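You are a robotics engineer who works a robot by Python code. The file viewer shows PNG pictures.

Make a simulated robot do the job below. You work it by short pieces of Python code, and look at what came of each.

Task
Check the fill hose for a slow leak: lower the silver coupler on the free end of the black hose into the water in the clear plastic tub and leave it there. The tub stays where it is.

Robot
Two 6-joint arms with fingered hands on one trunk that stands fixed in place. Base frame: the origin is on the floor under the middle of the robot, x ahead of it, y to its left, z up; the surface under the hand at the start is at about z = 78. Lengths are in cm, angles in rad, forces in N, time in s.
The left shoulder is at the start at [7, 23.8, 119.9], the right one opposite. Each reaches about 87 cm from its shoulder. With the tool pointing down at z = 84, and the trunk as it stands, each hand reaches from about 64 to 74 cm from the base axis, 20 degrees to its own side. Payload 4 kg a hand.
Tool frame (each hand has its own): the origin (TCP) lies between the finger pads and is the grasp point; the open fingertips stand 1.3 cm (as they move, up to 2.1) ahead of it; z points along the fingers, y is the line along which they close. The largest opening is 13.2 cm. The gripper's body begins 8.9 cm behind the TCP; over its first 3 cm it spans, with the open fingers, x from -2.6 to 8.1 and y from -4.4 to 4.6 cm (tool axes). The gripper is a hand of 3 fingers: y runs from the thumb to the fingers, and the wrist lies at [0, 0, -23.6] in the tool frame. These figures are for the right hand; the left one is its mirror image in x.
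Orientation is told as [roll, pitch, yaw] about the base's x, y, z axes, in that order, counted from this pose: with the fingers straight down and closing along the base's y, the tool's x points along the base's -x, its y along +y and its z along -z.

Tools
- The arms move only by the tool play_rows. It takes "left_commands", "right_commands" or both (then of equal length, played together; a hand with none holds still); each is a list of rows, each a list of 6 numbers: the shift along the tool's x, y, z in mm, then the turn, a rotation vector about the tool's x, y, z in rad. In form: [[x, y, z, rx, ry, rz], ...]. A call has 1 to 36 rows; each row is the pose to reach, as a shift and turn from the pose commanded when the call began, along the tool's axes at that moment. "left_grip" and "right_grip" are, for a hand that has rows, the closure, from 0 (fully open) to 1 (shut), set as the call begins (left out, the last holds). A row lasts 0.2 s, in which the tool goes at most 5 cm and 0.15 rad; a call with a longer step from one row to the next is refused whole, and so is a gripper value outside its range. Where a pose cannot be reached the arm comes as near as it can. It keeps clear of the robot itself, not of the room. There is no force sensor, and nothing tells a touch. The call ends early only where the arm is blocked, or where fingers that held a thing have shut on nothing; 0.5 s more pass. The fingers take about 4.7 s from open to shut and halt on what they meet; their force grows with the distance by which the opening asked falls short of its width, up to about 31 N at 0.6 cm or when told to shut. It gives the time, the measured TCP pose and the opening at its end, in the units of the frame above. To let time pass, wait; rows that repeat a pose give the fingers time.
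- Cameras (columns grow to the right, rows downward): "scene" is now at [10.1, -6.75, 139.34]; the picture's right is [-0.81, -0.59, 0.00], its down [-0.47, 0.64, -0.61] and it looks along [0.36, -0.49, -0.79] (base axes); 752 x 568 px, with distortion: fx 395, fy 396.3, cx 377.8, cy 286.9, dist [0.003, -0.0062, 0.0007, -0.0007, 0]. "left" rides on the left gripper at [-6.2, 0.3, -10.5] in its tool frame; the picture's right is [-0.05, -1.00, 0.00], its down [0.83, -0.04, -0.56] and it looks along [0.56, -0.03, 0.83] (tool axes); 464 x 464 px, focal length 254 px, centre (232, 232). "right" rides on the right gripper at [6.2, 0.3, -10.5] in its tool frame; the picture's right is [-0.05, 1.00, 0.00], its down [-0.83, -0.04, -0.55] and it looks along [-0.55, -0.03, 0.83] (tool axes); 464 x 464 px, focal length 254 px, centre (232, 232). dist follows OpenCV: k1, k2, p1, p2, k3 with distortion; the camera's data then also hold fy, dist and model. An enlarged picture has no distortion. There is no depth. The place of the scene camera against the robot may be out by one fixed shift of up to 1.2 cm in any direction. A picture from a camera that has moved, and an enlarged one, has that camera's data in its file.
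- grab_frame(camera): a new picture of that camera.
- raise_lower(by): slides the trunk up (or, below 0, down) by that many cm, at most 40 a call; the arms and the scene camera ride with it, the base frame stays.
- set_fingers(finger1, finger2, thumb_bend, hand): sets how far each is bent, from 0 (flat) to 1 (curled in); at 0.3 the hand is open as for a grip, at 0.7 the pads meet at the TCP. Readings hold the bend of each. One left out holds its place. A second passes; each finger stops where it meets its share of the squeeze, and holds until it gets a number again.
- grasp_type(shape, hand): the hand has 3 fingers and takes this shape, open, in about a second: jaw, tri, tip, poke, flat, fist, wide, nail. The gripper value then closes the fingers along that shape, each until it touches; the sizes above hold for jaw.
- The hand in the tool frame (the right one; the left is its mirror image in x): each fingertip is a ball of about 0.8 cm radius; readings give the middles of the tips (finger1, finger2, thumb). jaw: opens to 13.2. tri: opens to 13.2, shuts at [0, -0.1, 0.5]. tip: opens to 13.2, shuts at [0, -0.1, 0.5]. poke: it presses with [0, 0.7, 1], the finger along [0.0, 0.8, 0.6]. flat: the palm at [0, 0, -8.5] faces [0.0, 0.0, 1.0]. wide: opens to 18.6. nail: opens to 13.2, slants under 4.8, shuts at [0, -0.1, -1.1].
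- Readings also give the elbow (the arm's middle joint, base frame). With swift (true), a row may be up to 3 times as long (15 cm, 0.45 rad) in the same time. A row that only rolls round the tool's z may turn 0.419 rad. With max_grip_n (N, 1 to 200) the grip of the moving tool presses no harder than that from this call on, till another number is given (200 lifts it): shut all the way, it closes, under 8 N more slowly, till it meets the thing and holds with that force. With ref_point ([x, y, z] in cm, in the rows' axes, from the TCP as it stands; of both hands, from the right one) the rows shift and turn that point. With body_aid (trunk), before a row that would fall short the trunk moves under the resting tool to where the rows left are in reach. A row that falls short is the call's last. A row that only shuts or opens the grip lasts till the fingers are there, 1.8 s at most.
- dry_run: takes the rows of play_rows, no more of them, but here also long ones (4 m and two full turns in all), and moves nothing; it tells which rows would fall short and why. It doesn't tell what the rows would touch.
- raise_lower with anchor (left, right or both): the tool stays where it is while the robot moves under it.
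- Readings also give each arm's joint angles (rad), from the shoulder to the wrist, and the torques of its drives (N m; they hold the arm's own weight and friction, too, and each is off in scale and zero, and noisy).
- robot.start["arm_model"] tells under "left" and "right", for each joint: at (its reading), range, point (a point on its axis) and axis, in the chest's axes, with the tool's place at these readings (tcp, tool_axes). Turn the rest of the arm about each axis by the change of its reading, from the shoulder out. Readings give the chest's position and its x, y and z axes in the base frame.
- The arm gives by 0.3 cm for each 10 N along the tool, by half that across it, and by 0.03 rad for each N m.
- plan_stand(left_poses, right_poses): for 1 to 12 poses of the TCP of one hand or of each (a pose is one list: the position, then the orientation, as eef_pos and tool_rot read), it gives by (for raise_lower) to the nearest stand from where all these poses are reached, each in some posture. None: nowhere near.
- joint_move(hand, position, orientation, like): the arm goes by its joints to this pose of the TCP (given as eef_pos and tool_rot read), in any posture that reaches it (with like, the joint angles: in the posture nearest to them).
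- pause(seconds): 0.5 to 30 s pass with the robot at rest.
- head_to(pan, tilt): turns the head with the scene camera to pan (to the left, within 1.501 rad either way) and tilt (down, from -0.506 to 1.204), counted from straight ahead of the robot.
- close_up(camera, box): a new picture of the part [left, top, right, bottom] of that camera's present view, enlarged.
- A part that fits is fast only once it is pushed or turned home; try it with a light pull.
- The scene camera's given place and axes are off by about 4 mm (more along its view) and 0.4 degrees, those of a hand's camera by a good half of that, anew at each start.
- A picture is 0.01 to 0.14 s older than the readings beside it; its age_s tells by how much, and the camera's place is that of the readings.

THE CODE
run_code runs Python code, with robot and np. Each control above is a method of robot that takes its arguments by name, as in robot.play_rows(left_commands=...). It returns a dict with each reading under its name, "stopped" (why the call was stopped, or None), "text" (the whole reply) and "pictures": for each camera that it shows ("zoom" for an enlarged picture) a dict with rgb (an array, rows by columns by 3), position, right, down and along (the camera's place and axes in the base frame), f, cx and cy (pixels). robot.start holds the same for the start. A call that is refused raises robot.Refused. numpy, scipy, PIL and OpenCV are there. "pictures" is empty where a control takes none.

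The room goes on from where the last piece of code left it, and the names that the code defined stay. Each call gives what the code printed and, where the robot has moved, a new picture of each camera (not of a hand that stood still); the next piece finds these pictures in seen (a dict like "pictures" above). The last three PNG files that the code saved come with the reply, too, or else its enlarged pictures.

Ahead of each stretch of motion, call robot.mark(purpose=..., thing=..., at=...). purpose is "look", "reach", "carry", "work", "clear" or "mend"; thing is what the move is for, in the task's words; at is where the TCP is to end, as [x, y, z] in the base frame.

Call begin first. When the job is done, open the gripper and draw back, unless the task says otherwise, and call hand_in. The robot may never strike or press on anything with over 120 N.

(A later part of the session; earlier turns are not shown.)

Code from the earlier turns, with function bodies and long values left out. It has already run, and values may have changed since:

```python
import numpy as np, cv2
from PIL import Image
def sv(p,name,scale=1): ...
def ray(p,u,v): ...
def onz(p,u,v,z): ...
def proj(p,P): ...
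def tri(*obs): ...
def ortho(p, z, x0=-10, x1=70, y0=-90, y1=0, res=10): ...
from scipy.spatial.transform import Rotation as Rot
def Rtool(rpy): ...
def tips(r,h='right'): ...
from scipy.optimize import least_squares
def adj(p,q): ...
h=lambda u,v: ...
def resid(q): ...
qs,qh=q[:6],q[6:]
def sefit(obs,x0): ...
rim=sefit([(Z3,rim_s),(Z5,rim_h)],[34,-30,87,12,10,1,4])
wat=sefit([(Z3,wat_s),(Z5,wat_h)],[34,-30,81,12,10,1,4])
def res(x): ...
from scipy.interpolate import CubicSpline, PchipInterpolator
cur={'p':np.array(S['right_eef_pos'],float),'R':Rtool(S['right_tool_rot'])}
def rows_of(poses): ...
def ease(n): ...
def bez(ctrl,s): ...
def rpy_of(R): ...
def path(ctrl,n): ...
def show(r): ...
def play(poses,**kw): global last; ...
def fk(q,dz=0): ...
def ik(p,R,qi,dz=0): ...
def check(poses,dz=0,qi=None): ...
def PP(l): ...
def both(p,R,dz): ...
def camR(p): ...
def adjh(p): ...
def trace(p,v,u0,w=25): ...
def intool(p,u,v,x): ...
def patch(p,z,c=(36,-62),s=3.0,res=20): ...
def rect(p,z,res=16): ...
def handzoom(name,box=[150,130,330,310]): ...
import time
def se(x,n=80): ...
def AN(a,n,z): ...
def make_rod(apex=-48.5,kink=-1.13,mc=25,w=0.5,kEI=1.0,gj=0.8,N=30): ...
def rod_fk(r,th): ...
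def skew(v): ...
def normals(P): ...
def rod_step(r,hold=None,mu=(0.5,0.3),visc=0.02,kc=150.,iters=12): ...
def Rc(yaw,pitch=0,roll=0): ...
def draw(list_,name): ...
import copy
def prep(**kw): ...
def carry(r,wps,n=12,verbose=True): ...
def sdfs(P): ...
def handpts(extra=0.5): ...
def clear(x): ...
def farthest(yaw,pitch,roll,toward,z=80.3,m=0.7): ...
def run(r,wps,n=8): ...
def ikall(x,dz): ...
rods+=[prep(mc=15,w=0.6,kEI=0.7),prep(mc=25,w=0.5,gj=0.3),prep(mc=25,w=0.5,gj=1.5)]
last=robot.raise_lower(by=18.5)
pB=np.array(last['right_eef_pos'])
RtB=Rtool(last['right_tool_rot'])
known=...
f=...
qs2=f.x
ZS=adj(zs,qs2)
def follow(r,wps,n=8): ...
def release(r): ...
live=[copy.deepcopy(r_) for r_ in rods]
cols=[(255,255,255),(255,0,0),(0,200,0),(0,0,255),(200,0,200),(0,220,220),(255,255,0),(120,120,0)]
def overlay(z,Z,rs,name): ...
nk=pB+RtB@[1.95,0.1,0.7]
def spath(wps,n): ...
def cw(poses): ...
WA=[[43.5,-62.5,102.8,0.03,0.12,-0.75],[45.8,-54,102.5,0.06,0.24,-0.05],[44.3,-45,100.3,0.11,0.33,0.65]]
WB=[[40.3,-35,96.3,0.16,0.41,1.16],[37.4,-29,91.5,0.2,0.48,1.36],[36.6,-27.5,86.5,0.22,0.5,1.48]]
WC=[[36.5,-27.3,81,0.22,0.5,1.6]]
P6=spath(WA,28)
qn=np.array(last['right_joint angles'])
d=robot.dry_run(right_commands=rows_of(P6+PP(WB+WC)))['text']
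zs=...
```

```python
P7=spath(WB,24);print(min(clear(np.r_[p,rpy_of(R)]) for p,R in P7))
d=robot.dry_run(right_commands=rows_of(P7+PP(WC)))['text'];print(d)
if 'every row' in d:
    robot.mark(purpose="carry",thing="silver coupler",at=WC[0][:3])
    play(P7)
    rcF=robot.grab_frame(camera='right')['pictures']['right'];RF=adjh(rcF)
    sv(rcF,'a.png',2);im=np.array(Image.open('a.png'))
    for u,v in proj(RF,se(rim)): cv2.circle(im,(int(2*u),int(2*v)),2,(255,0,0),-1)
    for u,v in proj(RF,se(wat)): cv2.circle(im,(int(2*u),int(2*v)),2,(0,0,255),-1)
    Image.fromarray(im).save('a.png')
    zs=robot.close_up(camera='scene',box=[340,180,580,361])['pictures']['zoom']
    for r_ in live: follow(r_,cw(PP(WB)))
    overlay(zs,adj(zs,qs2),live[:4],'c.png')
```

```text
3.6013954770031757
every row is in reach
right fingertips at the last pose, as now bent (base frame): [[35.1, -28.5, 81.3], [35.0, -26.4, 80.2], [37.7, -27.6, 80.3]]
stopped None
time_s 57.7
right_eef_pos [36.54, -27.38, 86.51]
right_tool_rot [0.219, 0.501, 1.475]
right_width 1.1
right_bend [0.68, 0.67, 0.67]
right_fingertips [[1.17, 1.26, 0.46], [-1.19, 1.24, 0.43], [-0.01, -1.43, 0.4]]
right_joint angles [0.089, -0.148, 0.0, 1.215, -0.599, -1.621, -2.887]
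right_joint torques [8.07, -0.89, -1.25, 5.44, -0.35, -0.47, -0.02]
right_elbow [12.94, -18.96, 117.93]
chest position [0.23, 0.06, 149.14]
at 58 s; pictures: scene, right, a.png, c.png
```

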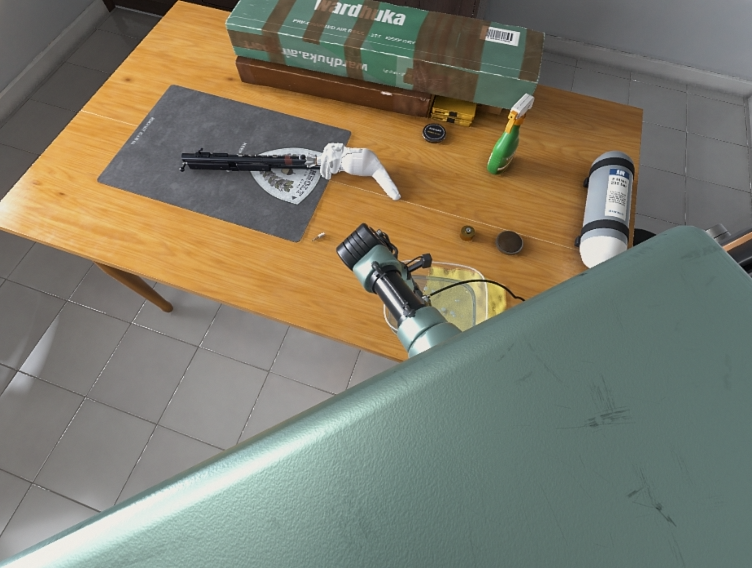

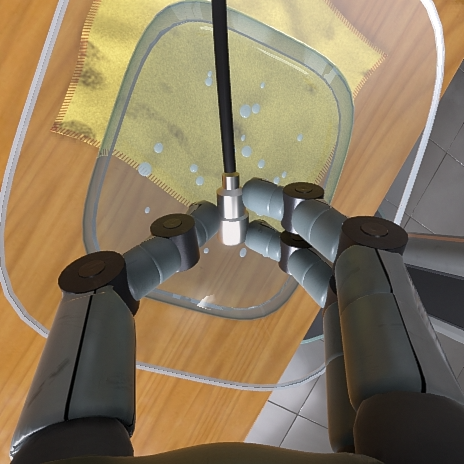

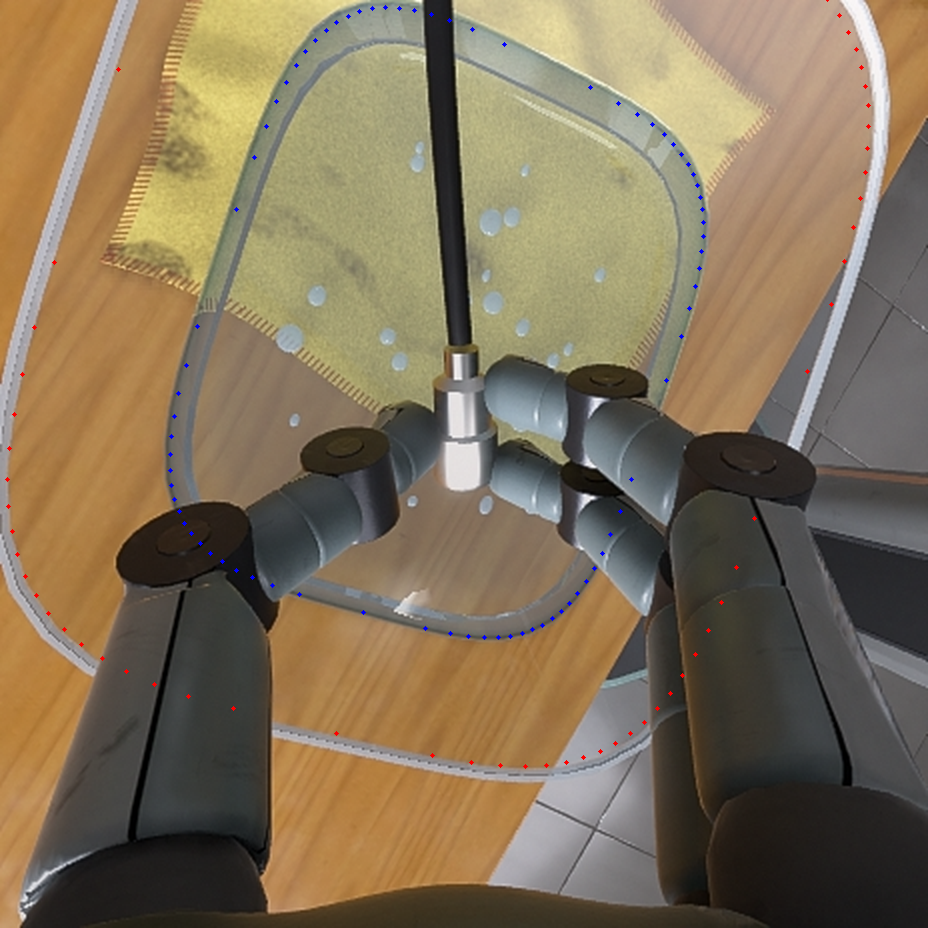

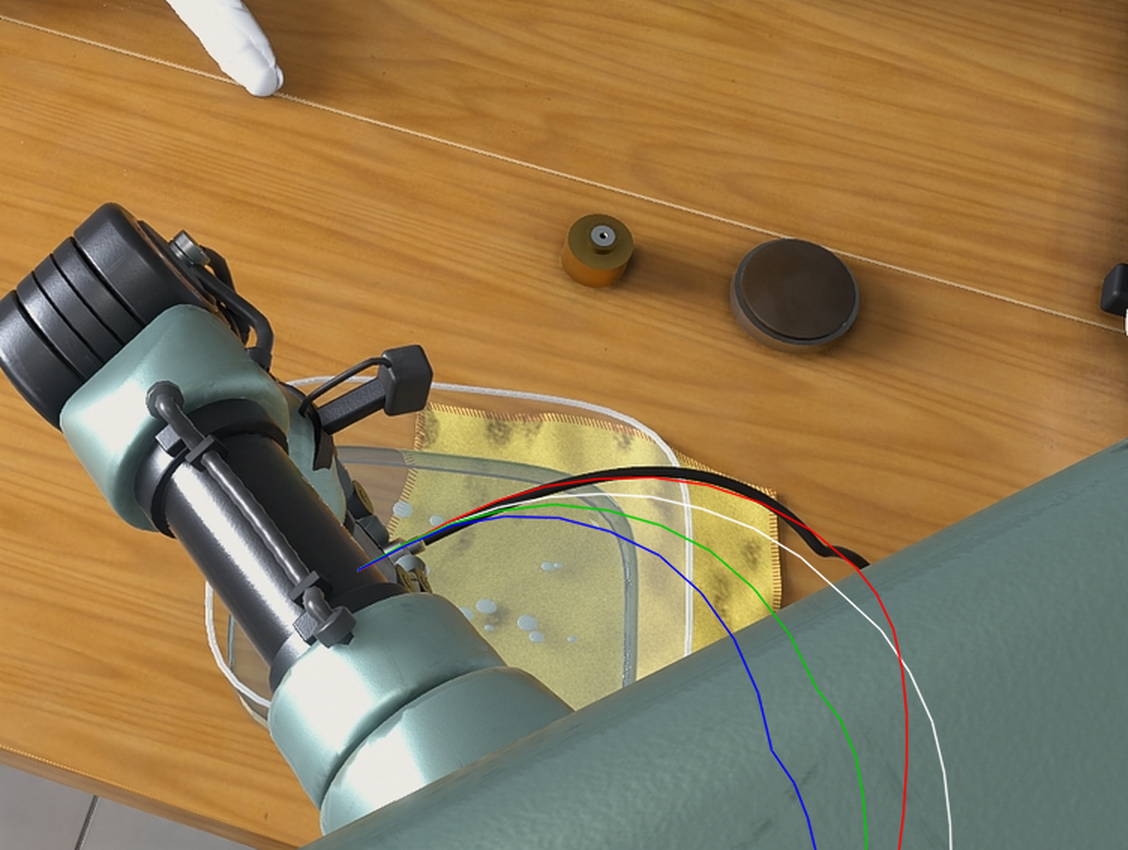

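```python
ZS3=adj(zs,qs2)
zz=robot.close_up(camera='scene',box=[420,240,550,338])['pictures']['zoom'];sv(zz,'b.png')
OBS=[(ZS,np.array([(598,86),(560,118),(500,178),(450,230),(398,288),(410,330),(419,380),(422,422)],float),4),
(ZS,np.array([(515,252),(560,270),(608,297),(676,455),(665,510),(645,555),(622,592),(630,615),(635,632)])/1.5,6),
(ZS3,np.array([(427,541),(480,514),(540,491),(600,475),(660,471),(720,480),(770,500),(805,528),(828,552),(848,555),(865,567)])/1.5,8)]
STG=[[[40.2,-68.7,83.1,-1.37,0.03,0],[40.2,-68.7,101.4,-1.37,0.03,0]],cw(PP(WA)),cw(PP(WB))]
def build(x,mc=25):
    apex,kink,lEI,lgj,opn=x
    w=0.5;EI=np.exp(lEI)*w
    r=make_rod(apex=apex,kink=0,mc=mc,w=w);r['k']=EI/r['l'].mean()*np.array([np.exp(lgj),1,1]);ki=r['ki'];base=r['rel'][ki].copy()
    for i in range(1,11): r['rel'][i]=r['rel'][i]@Rc(opn/10)
    r['th'][1:11,2]=-opn/10
    r['rel'][-1]=np.eye(3)
    for s in np.linspace(0,1,10):
        r['rel'][ki]=base@Rc(kink*s)
        rod_step(r,hold=(np.array([47.1,-80.9,78.7])*(1-s)+np.array([39.9,-68.9,78.7])*s,None),mu=(0.02,0.02))
    return r
def pdist(pts,poly):
    a=poly[:-1];d=poly[1:]-a;o=[]
    for p in pts:
        t=np.clip(((p-a)*d).sum(1)/(d*d).sum(1),0,1);o.append(np.linalg.norm(a+d*t[:,None]-p,axis=1).min())
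    return np.array(o)
def score(x,mc=25):
    r=build(x,mc);e=[];r['hist']=[]
    for W_,(Z,pts,ik_) in zip(STG,OBS):
        follow(r,W_,5);rod_step(r,hold=(r['w0'][:3],Rc(*r['w0'][3:])@r['Roff']),mu=(.5,.5))
        uv=proj(Z,r['X']);uv=uv+(pts[0]-proj(Z,r['P'][-8])[0]);r['hist'].append(uv)
        e+=list(pdist(pts,uv))+[np.linalg.norm(uv[r['ki']]-pts[ik_])*0.7]
    return np.sqrt(np.mean(np.square(e))),r
t0=time.time();rs=np.random.RandomState(0);TR=[]
while time.time()-t0<100:
    x=np.array([rs.uniform(-48.5,-44.5),rs.uniform(-1.25,-0.9),np.log(rs.uniform(6000,30000)),rs.uniform(-2,1),rs.uniform(0,0.8)])
    try: s,r_=score(x);TR.append((s,x,r_))
    except Exception as e: pass
TR.sort(key=lambda t:t[0]);print(len(TR))
for s,x,r_ in TR[:8]: print('%.1f'%s,x[:2],np.exp(x[2:4]),'%.2f'%x[4],r_['X'][r_['ki']-2:r_['ki']+3:2].round(1).tolist())
def showfit(T_,name):
    ims=[]
    for j,(Z,pts,ik_) in enumerate(OBS):
        im=np.full((567,752,3),90,np.uint8)
        for i,(s,x,r_) in enumerate(T_): cv2.polylines(im,[r_['hist'][j].astype(np.int32)],False,cols[i],1,cv2.LINE_AA)
        for p in pts: cv2.circle(im,tuple(p.astype(int)),3,(0,0,0),-1)
        ims.append(im[:,200:680])
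    Image.fromarray(np.hstack(ims)).save(name)
showfit(TR[:5],'a.png')
```

```text
44
8.5 [-47.44  -0.98] [16947.61     0.74] 0.02 [[20.9, -43.1, 95.8], [24.6, -41.0, 98.3], [28.9, -39.9, 96.1]]
10.5 [-46.3  -1. ] [20466.32     0.69] 0.34 [[20.7, -40.9, 97.2], [24.6, -39.0, 99.4], [28.7, -38.3, 96.9]]
12.7 [-47.85  -1.02] [12079.       0.55] 0.20 [[21.5, -43.9, 94.2], [25.0, -42.7, 97.4], [29.3, -41.0, 95.4]]
13.1 [-45.94  -1.2 ] [28672.05     0.65] 0.33 [[22.9, -41.5, 98.3], [26.5, -39.6, 100.9], [30.0, -38.4, 97.7]]
25.9 [-45.6   -1.07] [28946.01     0.93] 0.34 [[19.8, -39.0, 97.1], [23.4, -36.5, 99.1], [27.6, -36.5, 96.9]]
28.1 [-48.34  -1.15] [8884.72    0.33] 0.09 [[26.4, -48.8, 86.1], [29.5, -49.2, 90.0], [32.6, -45.2, 89.9]]
33.8 [-47.6   -1.13] [28273.95     1.12] 0.03 [[18.1, -39.0, 95.8], [21.7, -36.2, 97.9], [26.3, -36.7, 96.1]]
34.6 [-46.03  -1.1 ] [9251.38    0.33] 0.46 [[28.3, -48.7, 85.9], [31.1, -48.8, 89.8], [33.7, -44.7, 89.9]]
at 58 s; pictures: b.png, a.png
```

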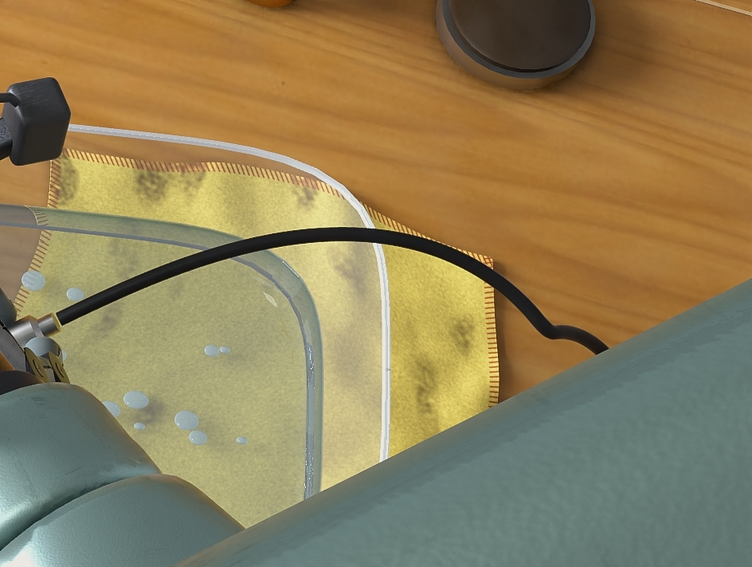

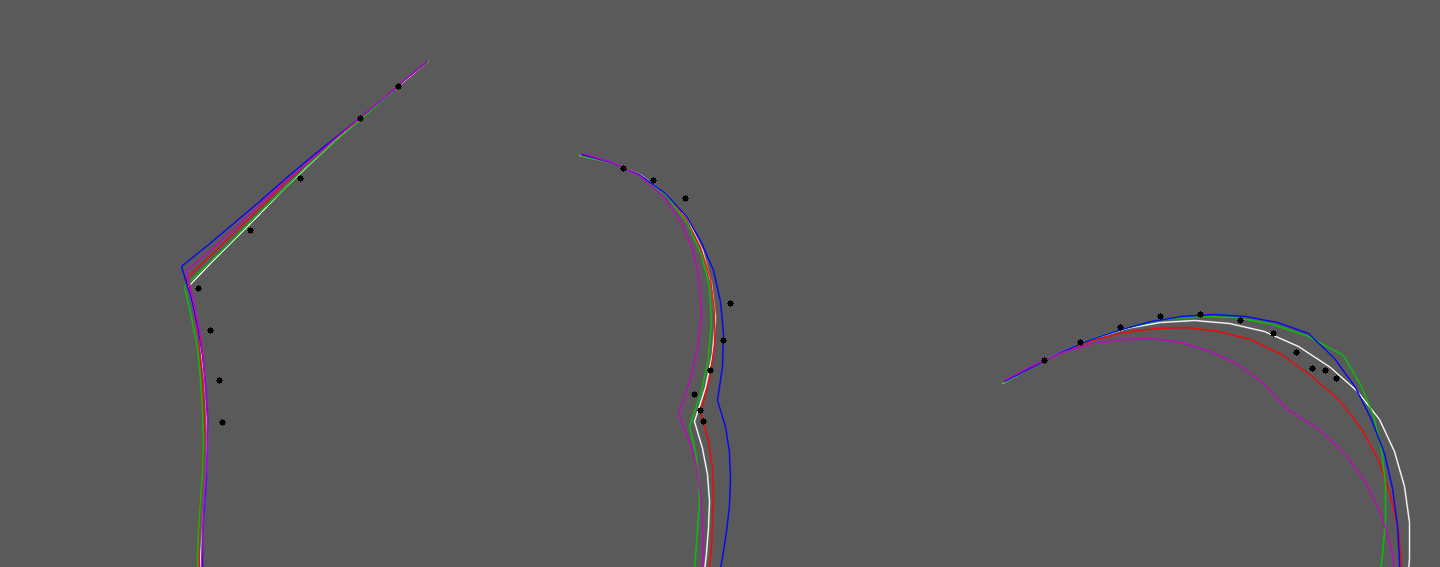

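```python
from scipy.ndimage import map_coordinates
ZZ=adj(zz,qs2);img=np.asarray(zz['rgb']).astype(float)
pl=np.array([(62,319),(110,294),(160,273),(210,256),(260,243),(310,235),(350,233),(400,239),(450,255),(490,277),(520,303),(543,327)],float)
s=np.r_[0,np.cumsum(np.linalg.norm(np.diff(pl,axis=0),axis=1))];cs=CubicSpline(s,pl)
def width(p,t):
    n=np.array([-t[1],t[0]]);o=np.arange(-14,14.01,.1);pr=0
    for a in range(-6,7): q=p+a*t+o[:,None]*n;pr=pr+map_coordinates(img[:,:,0]-0.8*img[:,:,2],[q[:,1],q[:,0]],order=1)/13
    lo=pr[120:160].min();l=np.where(pr[:140]>(pr[:20].mean()+lo)/2)[0].max();r=140+np.where(pr[140:]>(pr[-20:].mean()+lo)/2)[0].min();return (r-l)/10
pB=np.array(last['right_eef_pos']);RtB=Rtool(last['right_tool_rot']);nk=pB+RtB@[2.6,0.2,0.7]
ws=[(cs(a),width(cs(a),cs(a,1)/np.linalg.norm(cs(a,1)))) for a in np.linspace(15,s[-1]-8,18)]+[(np.array([590,343.]),width(np.array([590,343.]),np.array([.8,.6])))]
D0=np.mean([w for _,w in ws[:2]])*((nk-ZZ['position'])@ZZ['along']);print('dia',D0/ZZ['f'])
for p,w in ws:
    o,d=ray(ZZ,*p);print(p.round(0),w,o+d*(D0/w)/(d@ZZ['along']))
cands={'planned':[[36.5,-27.3,81,0.22,0.5,1.6]],'more':[[36,-28,81,0.32,0.55,1.7]],'back':[[36.5,-29,81,0.3,0.55,1.7]]}
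for k,W_ in cands.items():
    print(k,'clear %.1f'%clear(W_[0]));check(PP(W_),29.3,last['right_joint angles'])
    for s_,x,r_ in TR[:4]:
        q_=copy.deepcopy(r_);g=follow(q_,cw(PP(W_)));print('  ',g,q_['X'][q_['ki']].round(1),release(q_)[0])
```

```text
dia 0.5332444556353532
[ 75. 312.] 13.8 [ 36.18 -30.27  86.32]
[101. 298.] 14.1 [ 35.62 -30.79  88.26]
[128. 286.] 14.1 [ 35.55 -31.89  88.46]
[156. 275.] 14.2 [ 35.27 -32.78  89.19]
[183. 265.] 14.2 [ 35.11 -33.86  89.35]
[211. 256.] 14.4 [ 34.59 -34.51  90.58]
[240. 248.] 15.0 [ 33.41 -34.28  93.77]
[269. 241.] 13.8 [ 35.1  -38.07  87.48]
[298. 236.] 14.2 [ 34.08 -38.15  89.81]
[327. 234.] 13.9 [ 34.18 -39.95  88.19]
[357. 233.] 13.9 [ 33.69 -40.97  88.2 ]
[386. 236.] 14.0 [ 32.93 -41.66  88.73]
[415. 243.] 14.0 [ 32.24 -42.55  88.63]
[443. 252.] 14.2 [ 31.19 -42.8   89.6 ]
[470. 265.] 14.3 [ 30.22 -43.24  89.96]
[495. 280.] 14.9 [ 28.57 -42.2   92.85]
[517. 300.] 14.5 [ 28.12 -43.72  90.51]
[538. 321.] 14.6 [ 27.03 -43.8   90.72]
[590. 343.] 14.0 [ 26.17 -46.99  87.11]
planned clear 0.9
[ 36.5 -27.3  81. ] [0.22 0.5  1.6 ] [ 0.15 -0.15  0.94 -0.64 -1.4  -2.86] err 0.00 elbow [ 14.76 -19.14 118.25] []
   [4.48] [ 28.8 -42.4  94.6]  | [ 43.  -27.6  79.5] slope 20 load 45.2 | [ 38.8 -27.8  79.5] slope 20 load 45.8
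   [5.03] [ 28.5 -39.9  96. ]  | [ 42.5 -26.4  79.8] slope 29 load 21.3 | [ 41.8 -25.5  79.9] slope 30 load 10.8
   [2.08] [ 30.  -46.   91.2]  | [ 41.9 -26.5  79.4] slope 14 load 39.5 | [ 38.5 -27.5  79.5] slope 17 load 41.7
   [4.98] [ 30.2 -39.9  96.9]  | [ 42.6 -26.8  79.8] slope 28 load 24.0 | [ 42.4 -26.3  79.8] slope 28 load 14.0
more clear 0.9
[ 36. -28.  81.] [0.32 0.55 1.7 ] [ 0.2  -0.15  0.82 -0.7  -1.42 -2.88] err 0.00 elbow [ 16.46 -18.97 118.75] []
   [4.11] [ 29.8 -43.8  94.7]  | [ 42.7 -27.3  79.5] slope 18 load 44.5 | [ 38.  -28.4  79.5] slope 21 load 46.4
   [5.49] [ 29.6 -41.4  96.2]  | [ 42.5 -26.5  79.8] slope 29 load 20.0 | [ 41.5 -25.2  79.9] slope 31 load  8.3
   [2.15] [ 30.9 -46.8  91.9]  | [ 42.  -26.6  79.4] slope 15 load 38.9 | [ 37.8 -28.2  79.5] slope 20 load 42.0
   [5.88] [ 31.1 -41.3  97.1]  | [ 42.6 -27.6  79.7] slope 27 load 29.7 | [ 42.6 -26.8  79.8] slope 28 load 17.5
back clear 1.2
[ 36.5 -29.   81. ] [0.3  0.55 1.7 ] [ 0.2  -0.13  0.84 -0.69 -1.41 -2.89] err 0.00 elbow [ 16.25 -19.5  118.61] []
   [3.28] [ 29.9 -44.6  94.6]  | [ 43.2 -28.2  79.5] slope 20 load 45.3 | [ 38.3 -29.3  79.6] slope 22 load 47.0
   [4.65] [ 29.8 -42.2  96.1]  | [ 42.6 -27.4  79.8] slope 28 load 24.3 | [ 42.5 -26.6  79.8] slope 28 load 15.5
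   [1.4] [ 30.9 -47.7  91.6]  | [ 42.6 -27.2  79.5] slope 16 load 39.5 | [ 38.4 -29.2  79.6] slope 23 load 41.6
   [4.69] [ 31.3 -42.1  97. ]  | [ 42.5 -27.9  79.7] slope 27 load 25.8 | [ 42.5 -27.8  79.8] slope 27 load 19.2
at 58 s; pictures: none, as the robot has not moved
```

```python
WC=[[36.5,-27.3,80.9,0.24,0.5,1.62]]
P8=path(WC,14);print(min(clear(np.r_[p,rpy_of(R)]) for p,R in P8))
d=robot.dry_run(right_commands=rows_of(P8))['text'];print(d)
if 'every row' in d:
    robot.mark(purpose="carry",thing="silver coupler",at=WC[0][:3])
    play(P8)
    rcF=robot.grab_frame(camera='right')['pictures']['right'];RF=adjh(rcF)
    sv(rcF,'a.png',2);im=np.array(Image.open('a.png'))
    for u,v in proj(RF,se(wat)): cv2.circle(im,(int(2*u),int(2*v)),2,(0,0,255),-1)
    Image.fromarray(im).save('a.png')
    zs=robot.close_up(camera='scene',box=[370,225,550,361])['pictures']['zoom'];sv(zs,'c.png',1.5)
```

```text
0.7599323564426286
every row is in reach
right fingertips at the last pose, as now bent (base frame): [[35.1, -28.5, 81.3], [35.0, -26.4, 80.1], [37.7, -27.6, 80.2]]
stopped None
time_s 61.0
right_eef_pos [36.37, -27.33, 80.67]
right_tool_rot [0.242, 0.503, 1.625]
right_width 1.17
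right_bend [0.67, 0.67, 0.67]
right_fingertips [[1.17, 1.26, 0.46], [-1.19, 1.24, 0.43], [0.01, -1.31, 0.28]]
right_joint angles [0.162, -0.145, 0.0, 0.913, -0.642, -1.401, -2.871]
right_joint torques [9.04, -1.04, -1.09, 4.64, -0.32, -0.3, 0.04]
right_elbow [15.02, -18.87, 118.02]
chest position [0.22, 0.07, 149.14]
at 61 s; pictures: scene, right, a.png, c.png
```

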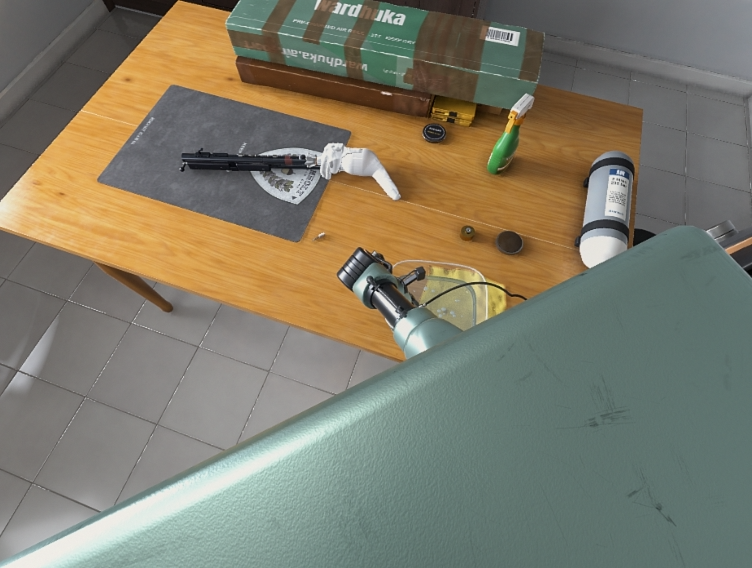

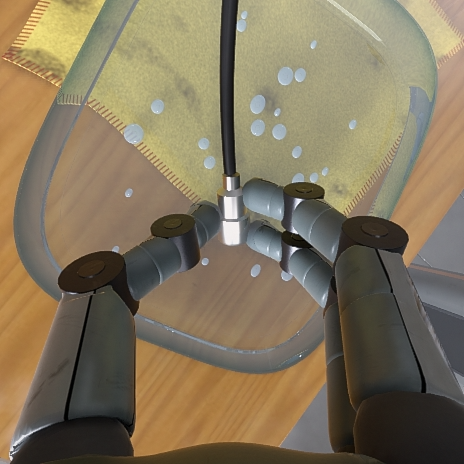

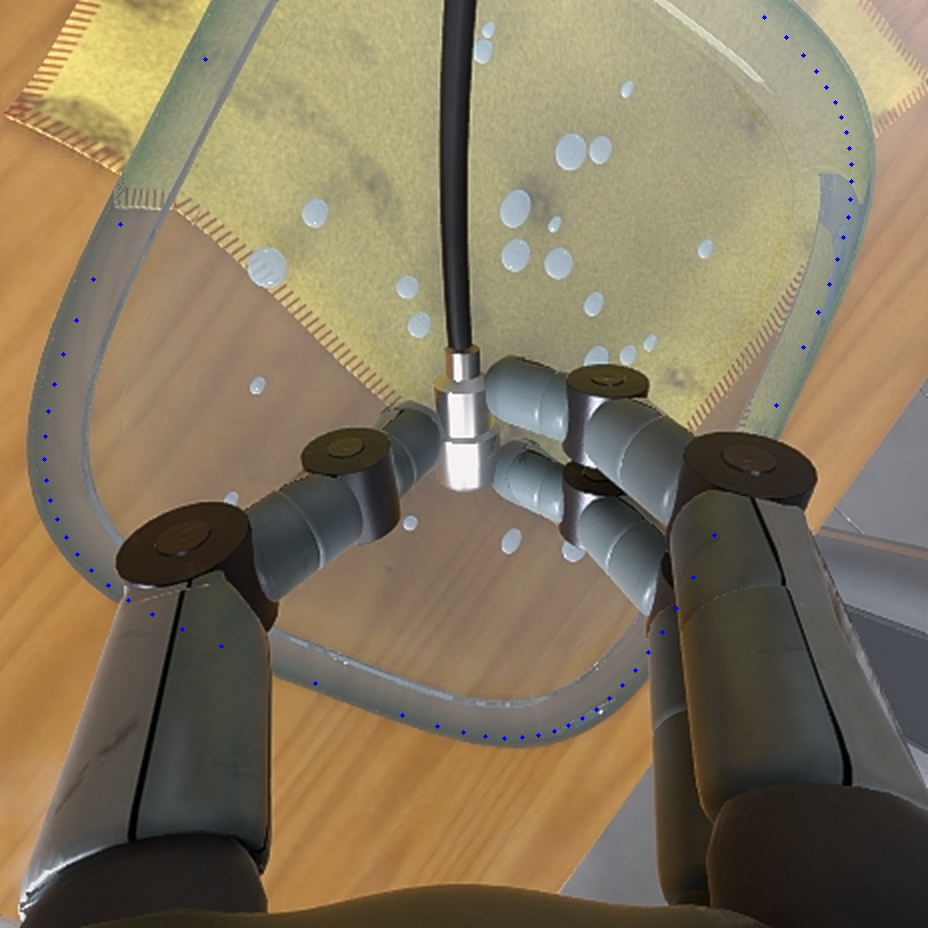

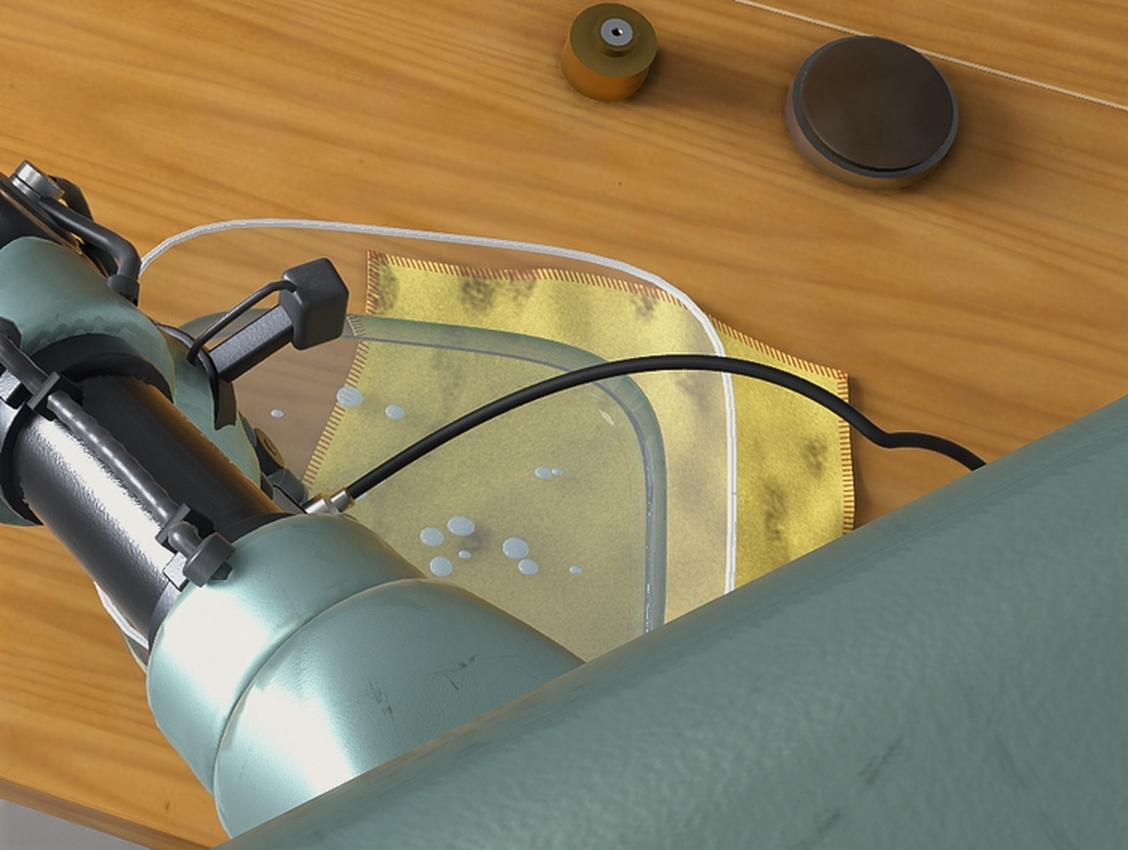

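```python
ZS4=adj(zs,qs2)
zz=robot.close_up(camera='scene',box=[415,245,540,339])['pictures']['zoom'];sv(zz,'b.png',1.5);ZZ=adj(zz,qs2)
img=np.mean([np.asarray(robot.close_up(camera='scene',box=[415,245,540,339])['pictures']['zoom']['rgb']).astype(float) for _ in range(3)],0)
p4=np.array([(350,494),(410,455),(480,414),(550,386),(620,367),(690,362),(750,368),(810,389),(850,414),(884,439),(915,439),(950,448),(978,465)])/1.5
pl=proj(ZZ,[onz(ZS4,u,v,85) for u,v in p4])
s=np.r_[0,np.cumsum(np.linalg.norm(np.diff(pl,axis=0),axis=1))];cs=CubicSpline(s,pl)
def width(p,t):
    n=np.array([-t[1],t[0]]);o=np.arange(-14,14.01,.1);pr=0
    for a in range(-5,6): q=p+a*t+o[:,None]*n;pr=pr+map_coordinates(img[:,:,0],[q[:,1],q[:,0]],order=1)/11
    g=np.gradient(pr);gl=np.maximum(-g[:125],0)**3;gr=np.maximum(g[155:],0)**3
    return (gr@o[155:])/gr.sum()-(gl@o[:125])/gl.sum()
pB=np.array(last['right_eef_pos']);RtB=Rtool(last['right_tool_rot']);nk=pB+RtB@[3.0,0.2,0.7]
ws=[(cs(a),width(cs(a),cs(a,1)/np.linalg.norm(cs(a,1)))) for a in np.linspace(15,s[-1]-14,24)]
D0=np.mean([w for _,w in ws[:2]])*((nk-ZZ['position'])@ZZ['along']);print('dia',D0/ZZ['f'])
for p,w in ws:
    o,d=ray(ZZ,*p);print(p.round(0),'%.2f'%w,o+d*(D0/w)/(d@ZZ['along']))
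# hose just behind the hand, from its width in the hand camera
img=np.asarray(rcF['rgb']).astype(float)
for v,u in [(165,229),(140,227.5),(110,227),(80,227),(50,227.5),(20,228.5),(8,229)]:
    w=width(np.array([u,v],float),np.array([0,1.]));o,d=ray(RF,u,v);P=o+d*(0.58*RF['f']/w)/(d@RF['along']);print(v,'%.2f'%w,P,RtB.T@(P-pB))
```

```text
dia 0.5515941117106492
[ 78. 347.] 14.17 [ 36.25 -29.66  81.63]
[101. 332.] 14.12 [ 36.41 -30.78  81.6 ]
[124. 317.] 14.19 [ 36.37 -31.68  82.26]
[147. 303.] 14.23 [ 36.38 -32.63  82.72]
[170. 289.] 14.22 [ 36.43 -33.69  82.87]
[194. 276.] 14.34 [ 36.19 -34.45  83.82]
[219. 266.] 14.40 [ 36.   -35.35  84.34]
[245. 256.] 14.37 [ 35.93 -36.46  84.29]
[271. 247.] 14.50 [ 35.54 -37.17  85.2 ]
[297. 239.] 14.55 [ 35.25 -38.06  85.63]
[324. 234.] 14.58 [ 34.94 -39.    85.85]
[351. 230.] 14.68 [ 34.43 -39.7   86.51]
[378. 229.] 14.73 [ 33.94 -40.51  86.81]
[405. 229.] 14.75 [ 33.45 -41.4   86.87]
[433. 231.] 14.79 [ 32.87 -42.17  87.07]
[459. 237.] 14.85 [ 32.17 -42.82  87.32]
[485. 245.] 14.93 [ 31.38 -43.35  87.62]
[510. 256.] 14.89 [ 30.69 -44.12  87.24]
[534. 270.] 15.05 [ 29.69 -44.27  87.89]
[555. 288.] 14.92 [ 28.95 -45.06  86.93]
[578. 303.] 14.87 [ 28.2  -45.73  86.45]
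[605. 303.] 14.69 [ 27.96 -47.16  85.48]
[632. 307.] 14.37 [ 27.74 -48.98  83.61]
[657. 320.] 14.42 [ 26.88 -49.48  83.68]
165 12.57 [ 36.25 -29.78  81.23] [2.4  0.08 0.73]
140 12.88 [ 36.23 -30.85  81.42] [3.44 0.07 1.08]
110 13.86 [ 36.26 -31.88  82.15] [4.68 0.13 0.95]
80 14.03 [ 36.14 -33.05  82.2 ] [5.74 0.19 1.49]
50 14.97 [ 36.13 -33.86  82.81] [6.74 0.27 1.37]
20 15.93 [ 36.11 -34.57  83.36] [7.62 0.36 1.25]
8 16.18 [ 36.08 -34.89  83.48] [7.95 0.4  1.3 ]
at 61 s; pictures: b.png
```

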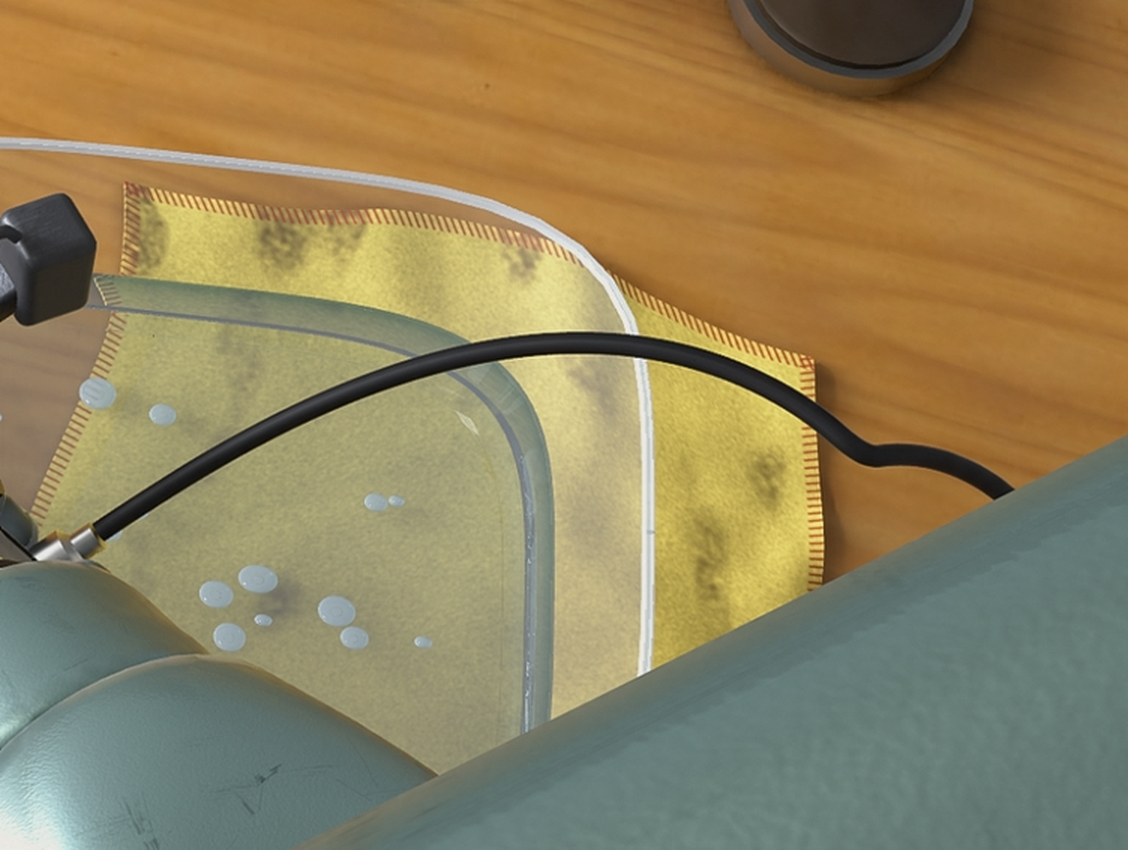

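```python
OBS=OBS[:3]+[(ZS4,p4,9)];STG=STG[:3]+[cw(PP([[36.37,-27.33,80.67,0.242,0.503,1.625]]))]
def follow(r,wps,n=8):
    if 'w0' not in r:
        r['w0']=np.r_[r['P'][-4],-1.39,0,0];Ro=Rc(-1.39).T@r['Rs'][-1];r['Roff']=Rc(0,0,Rot.from_matrix(Ro).as_rotvec()[0])
    g=[];mu=r.get('mu',.5)
    for w in wps:
        w=np.array(w,float)
        for s in np.arange(1,n+1)/n:
            x=r['w0']*(1-s)+w*s;rod_step(r,hold=(x[:3],Rc(*x[3:])@r['Roff']),mu=(mu,mu))
        r['w0']=w;g.append(sdfs(r['P'])[:,1].min())
    return np.array(g)
def score(x):
    mc=max(np.exp(x[2])*0.5*2.2/552-4.3,4)
    r=build(x[:5],mc);r['mu']=x[5];e=[];r['hist']=[]
    for j,(W_,(Z,pts,ik_)) in enumerate(zip(STG,OBS)):
        follow(r,W_,5);follow(r,W_[-1:],1)
        uv=proj(Z,r['X']);uv=uv+(pts[0]-proj(Z,r['P'][-8])[0]);r['hist'].append(uv)
        e+=list(pdist(pts,uv))+[np.linalg.norm(uv[r['ki']]-pts[ik_])*0.7]
        if j==2: e.append((r['X'][r['ki'],2]-90.5)*5)
    e.append((r['X'][r['ki'],2]-86.8)*12)
    return np.sqrt(np.mean(np.square(e))),r
t0=time.time();TR=[]
lo=np.array([-49,-1.25,np.log(3000),-1.5,-0.2,0.3]);hi=np.array([-44.5,-0.8,np.log(20000),1.2,0.8,1.2])
while time.time()-t0<200:
    if len(TR)<35: x=rs.uniform(lo,hi)
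    else:
        TR.sort(key=lambda t:t[0]);x=np.clip(TR[rs.randint(4)][1]+rs.randn(6)*(hi-lo)*0.09,lo,hi)
    try: s,r_=score(x);TR.append((s,x,r_))
    except Exception as e: pass
TR.sort(key=lambda t:t[0]);print(len(TR));fin=[]
for s,x,r_ in TR[:6]:
    t_,o=release(r_);fin.append(o);print('%.1f'%s,x[:2],np.exp(x[2:4]),x[4:],'mc %.0f'%r_['mc'],r_['X'][r_['ki']].round(1),t_)
showfit(TR[:5],'a.png');draw([TR[0][2]['X']]+[o[1] for o in fin],'b.png')
```

```text
74
9.3 [-49.    -0.82] [6818.86    0.56] [-0.2   0.49] mc 9 [ 27.2 -46.1  88. ]  | [ 43.2 -28.3  79.5] slope 15 load 16.9 | [ 38.6 -27.9  79.6] slope 18 load 19.2
9.5 [-49.   -0.8] [6339.85    0.54] [-0.2   0.38] mc 8 [ 27. -46.  88.]  | [ 42.9 -27.6  79.5] slope 14 load 15.4 | [ 42.2 -26.8  79.5] slope 14 load 15.8
9.8 [-49.    -0.81] [8791.81    0.61] [-0.2   0.48] mc 13 [ 27.  -45.7  88.2]  | [ 43.2 -28.2  79.5] slope 15 load 23.6 | [ 40.1 -28.2  79.5] slope 17 load 26.0
9.9 [-48.85  -0.82] [5887.25    0.58] [-0.18  0.47] mc 7 [ 26.8 -45.8  87.9]  | [ 43.2 -28.4  79.5] slope 15 load 14.4 | [ 42.1 -26.8  79.5] slope 14 load 15.0
10.2 [-46.59  -0.9 ] [4933.14    3.32] [0.35 0.84] mc 6 [ 28.5 -45.5  86. ]  | [ 42.5 -27.6  79.9] slope 29 load  3.7 | [ 43.3 -29.2  79.5] slope 13 load  8.8
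10.5 [-47.23  -0.82] [4278.58    2.56] [0.34 0.71] mc 4 [ 28.5 -45.7  85.9]  | [ 42.5 -27.8  79.9] slope 29 load  3.0 | [ 43.3 -29.5  80. ] slope 30 load  4.4
at 61 s; pictures: a.png, b.png
```

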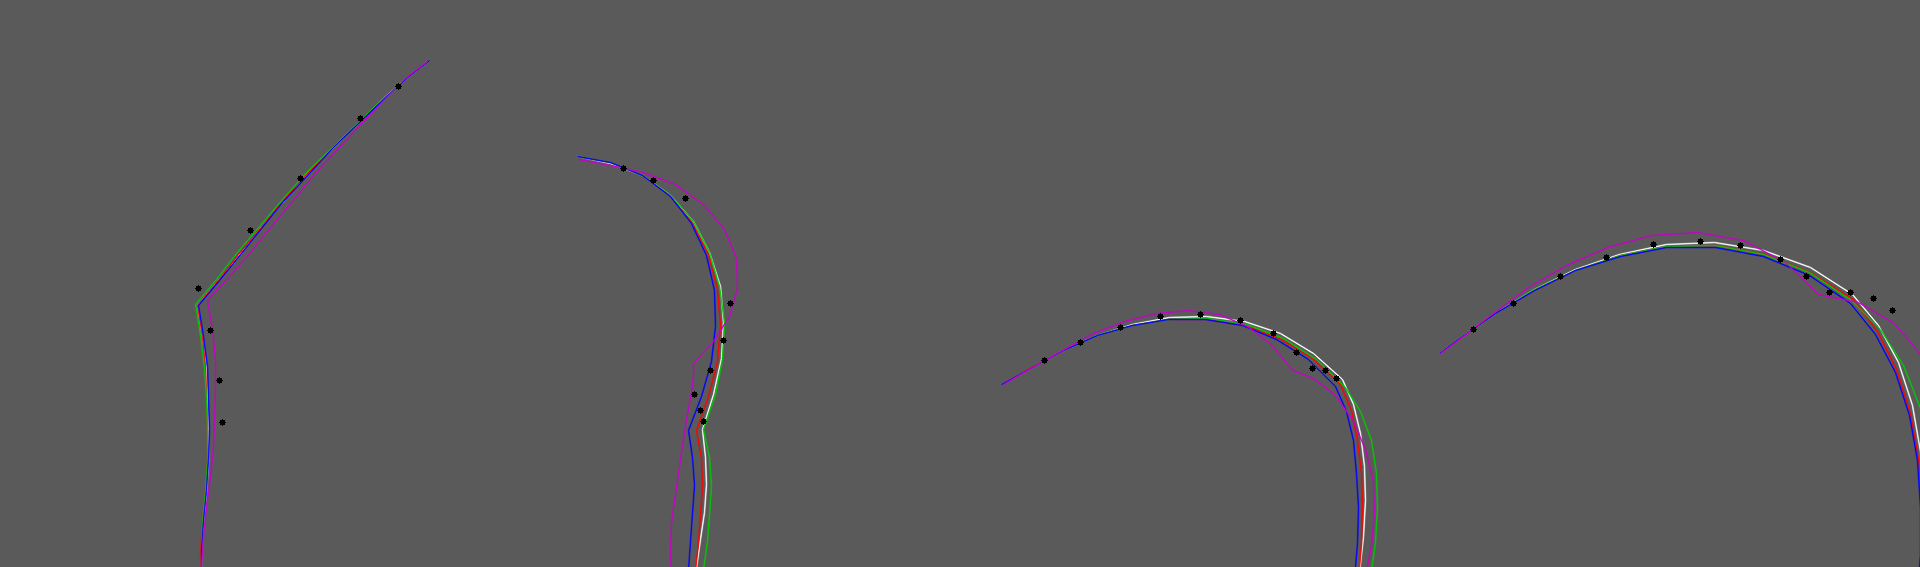

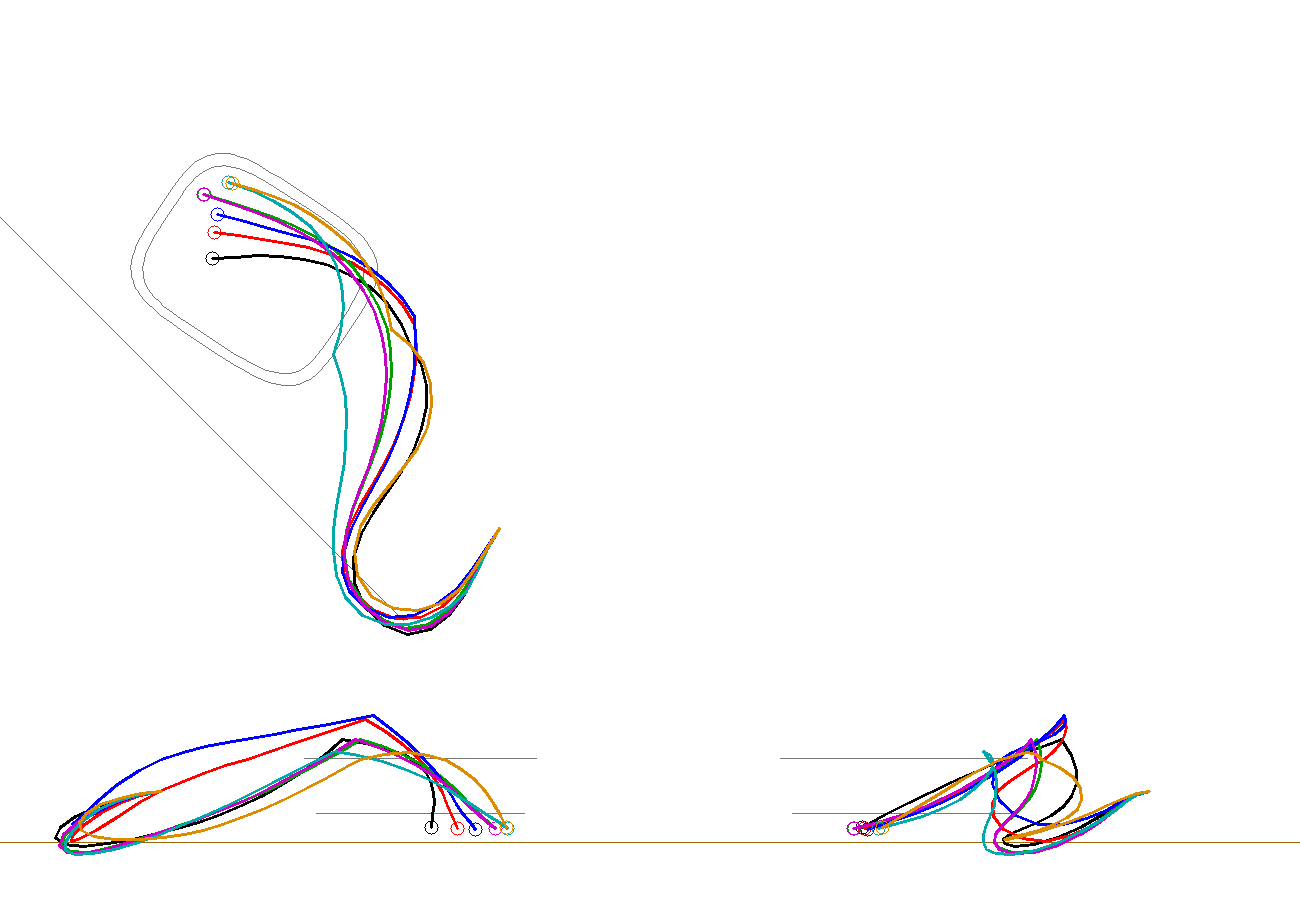

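```python
robot.mark(purpose="clear",thing="silver coupler",at=WC[0][:3])
play(PP(WC),right_grip=0.8)
zm=handzoom('a.png',[132,100,332,300])
zs=robot.close_up(camera='scene',box=[370,225,550,361])['pictures']['zoom'];sv(zs,'c.png',1.5)
```

```text
stopped None
time_s 62.1
right_eef_pos [36.38, -27.37, 80.68]
right_tool_rot [0.242, 0.503, 1.623]
right_width 2.67
right_bend [0.62, 0.62, 0.62]
right_fingertips [[1.21, 2.23, 0.62], [-1.21, 2.17, 0.44], [0.04, -2.34, 0.39]]
right_joint angles [0.162, -0.145, 0.0, 0.915, -0.642, -1.401, -2.869]
right_joint torques [8.66, -1.48, -1.27, 4.46, -0.35, -0.41, 0.02]
right_elbow [15.22, -19.22, 118.36]
chest position [0.23, 0.06, 149.14]
at 62 s; pictures: scene, right, a.png, c.png
```

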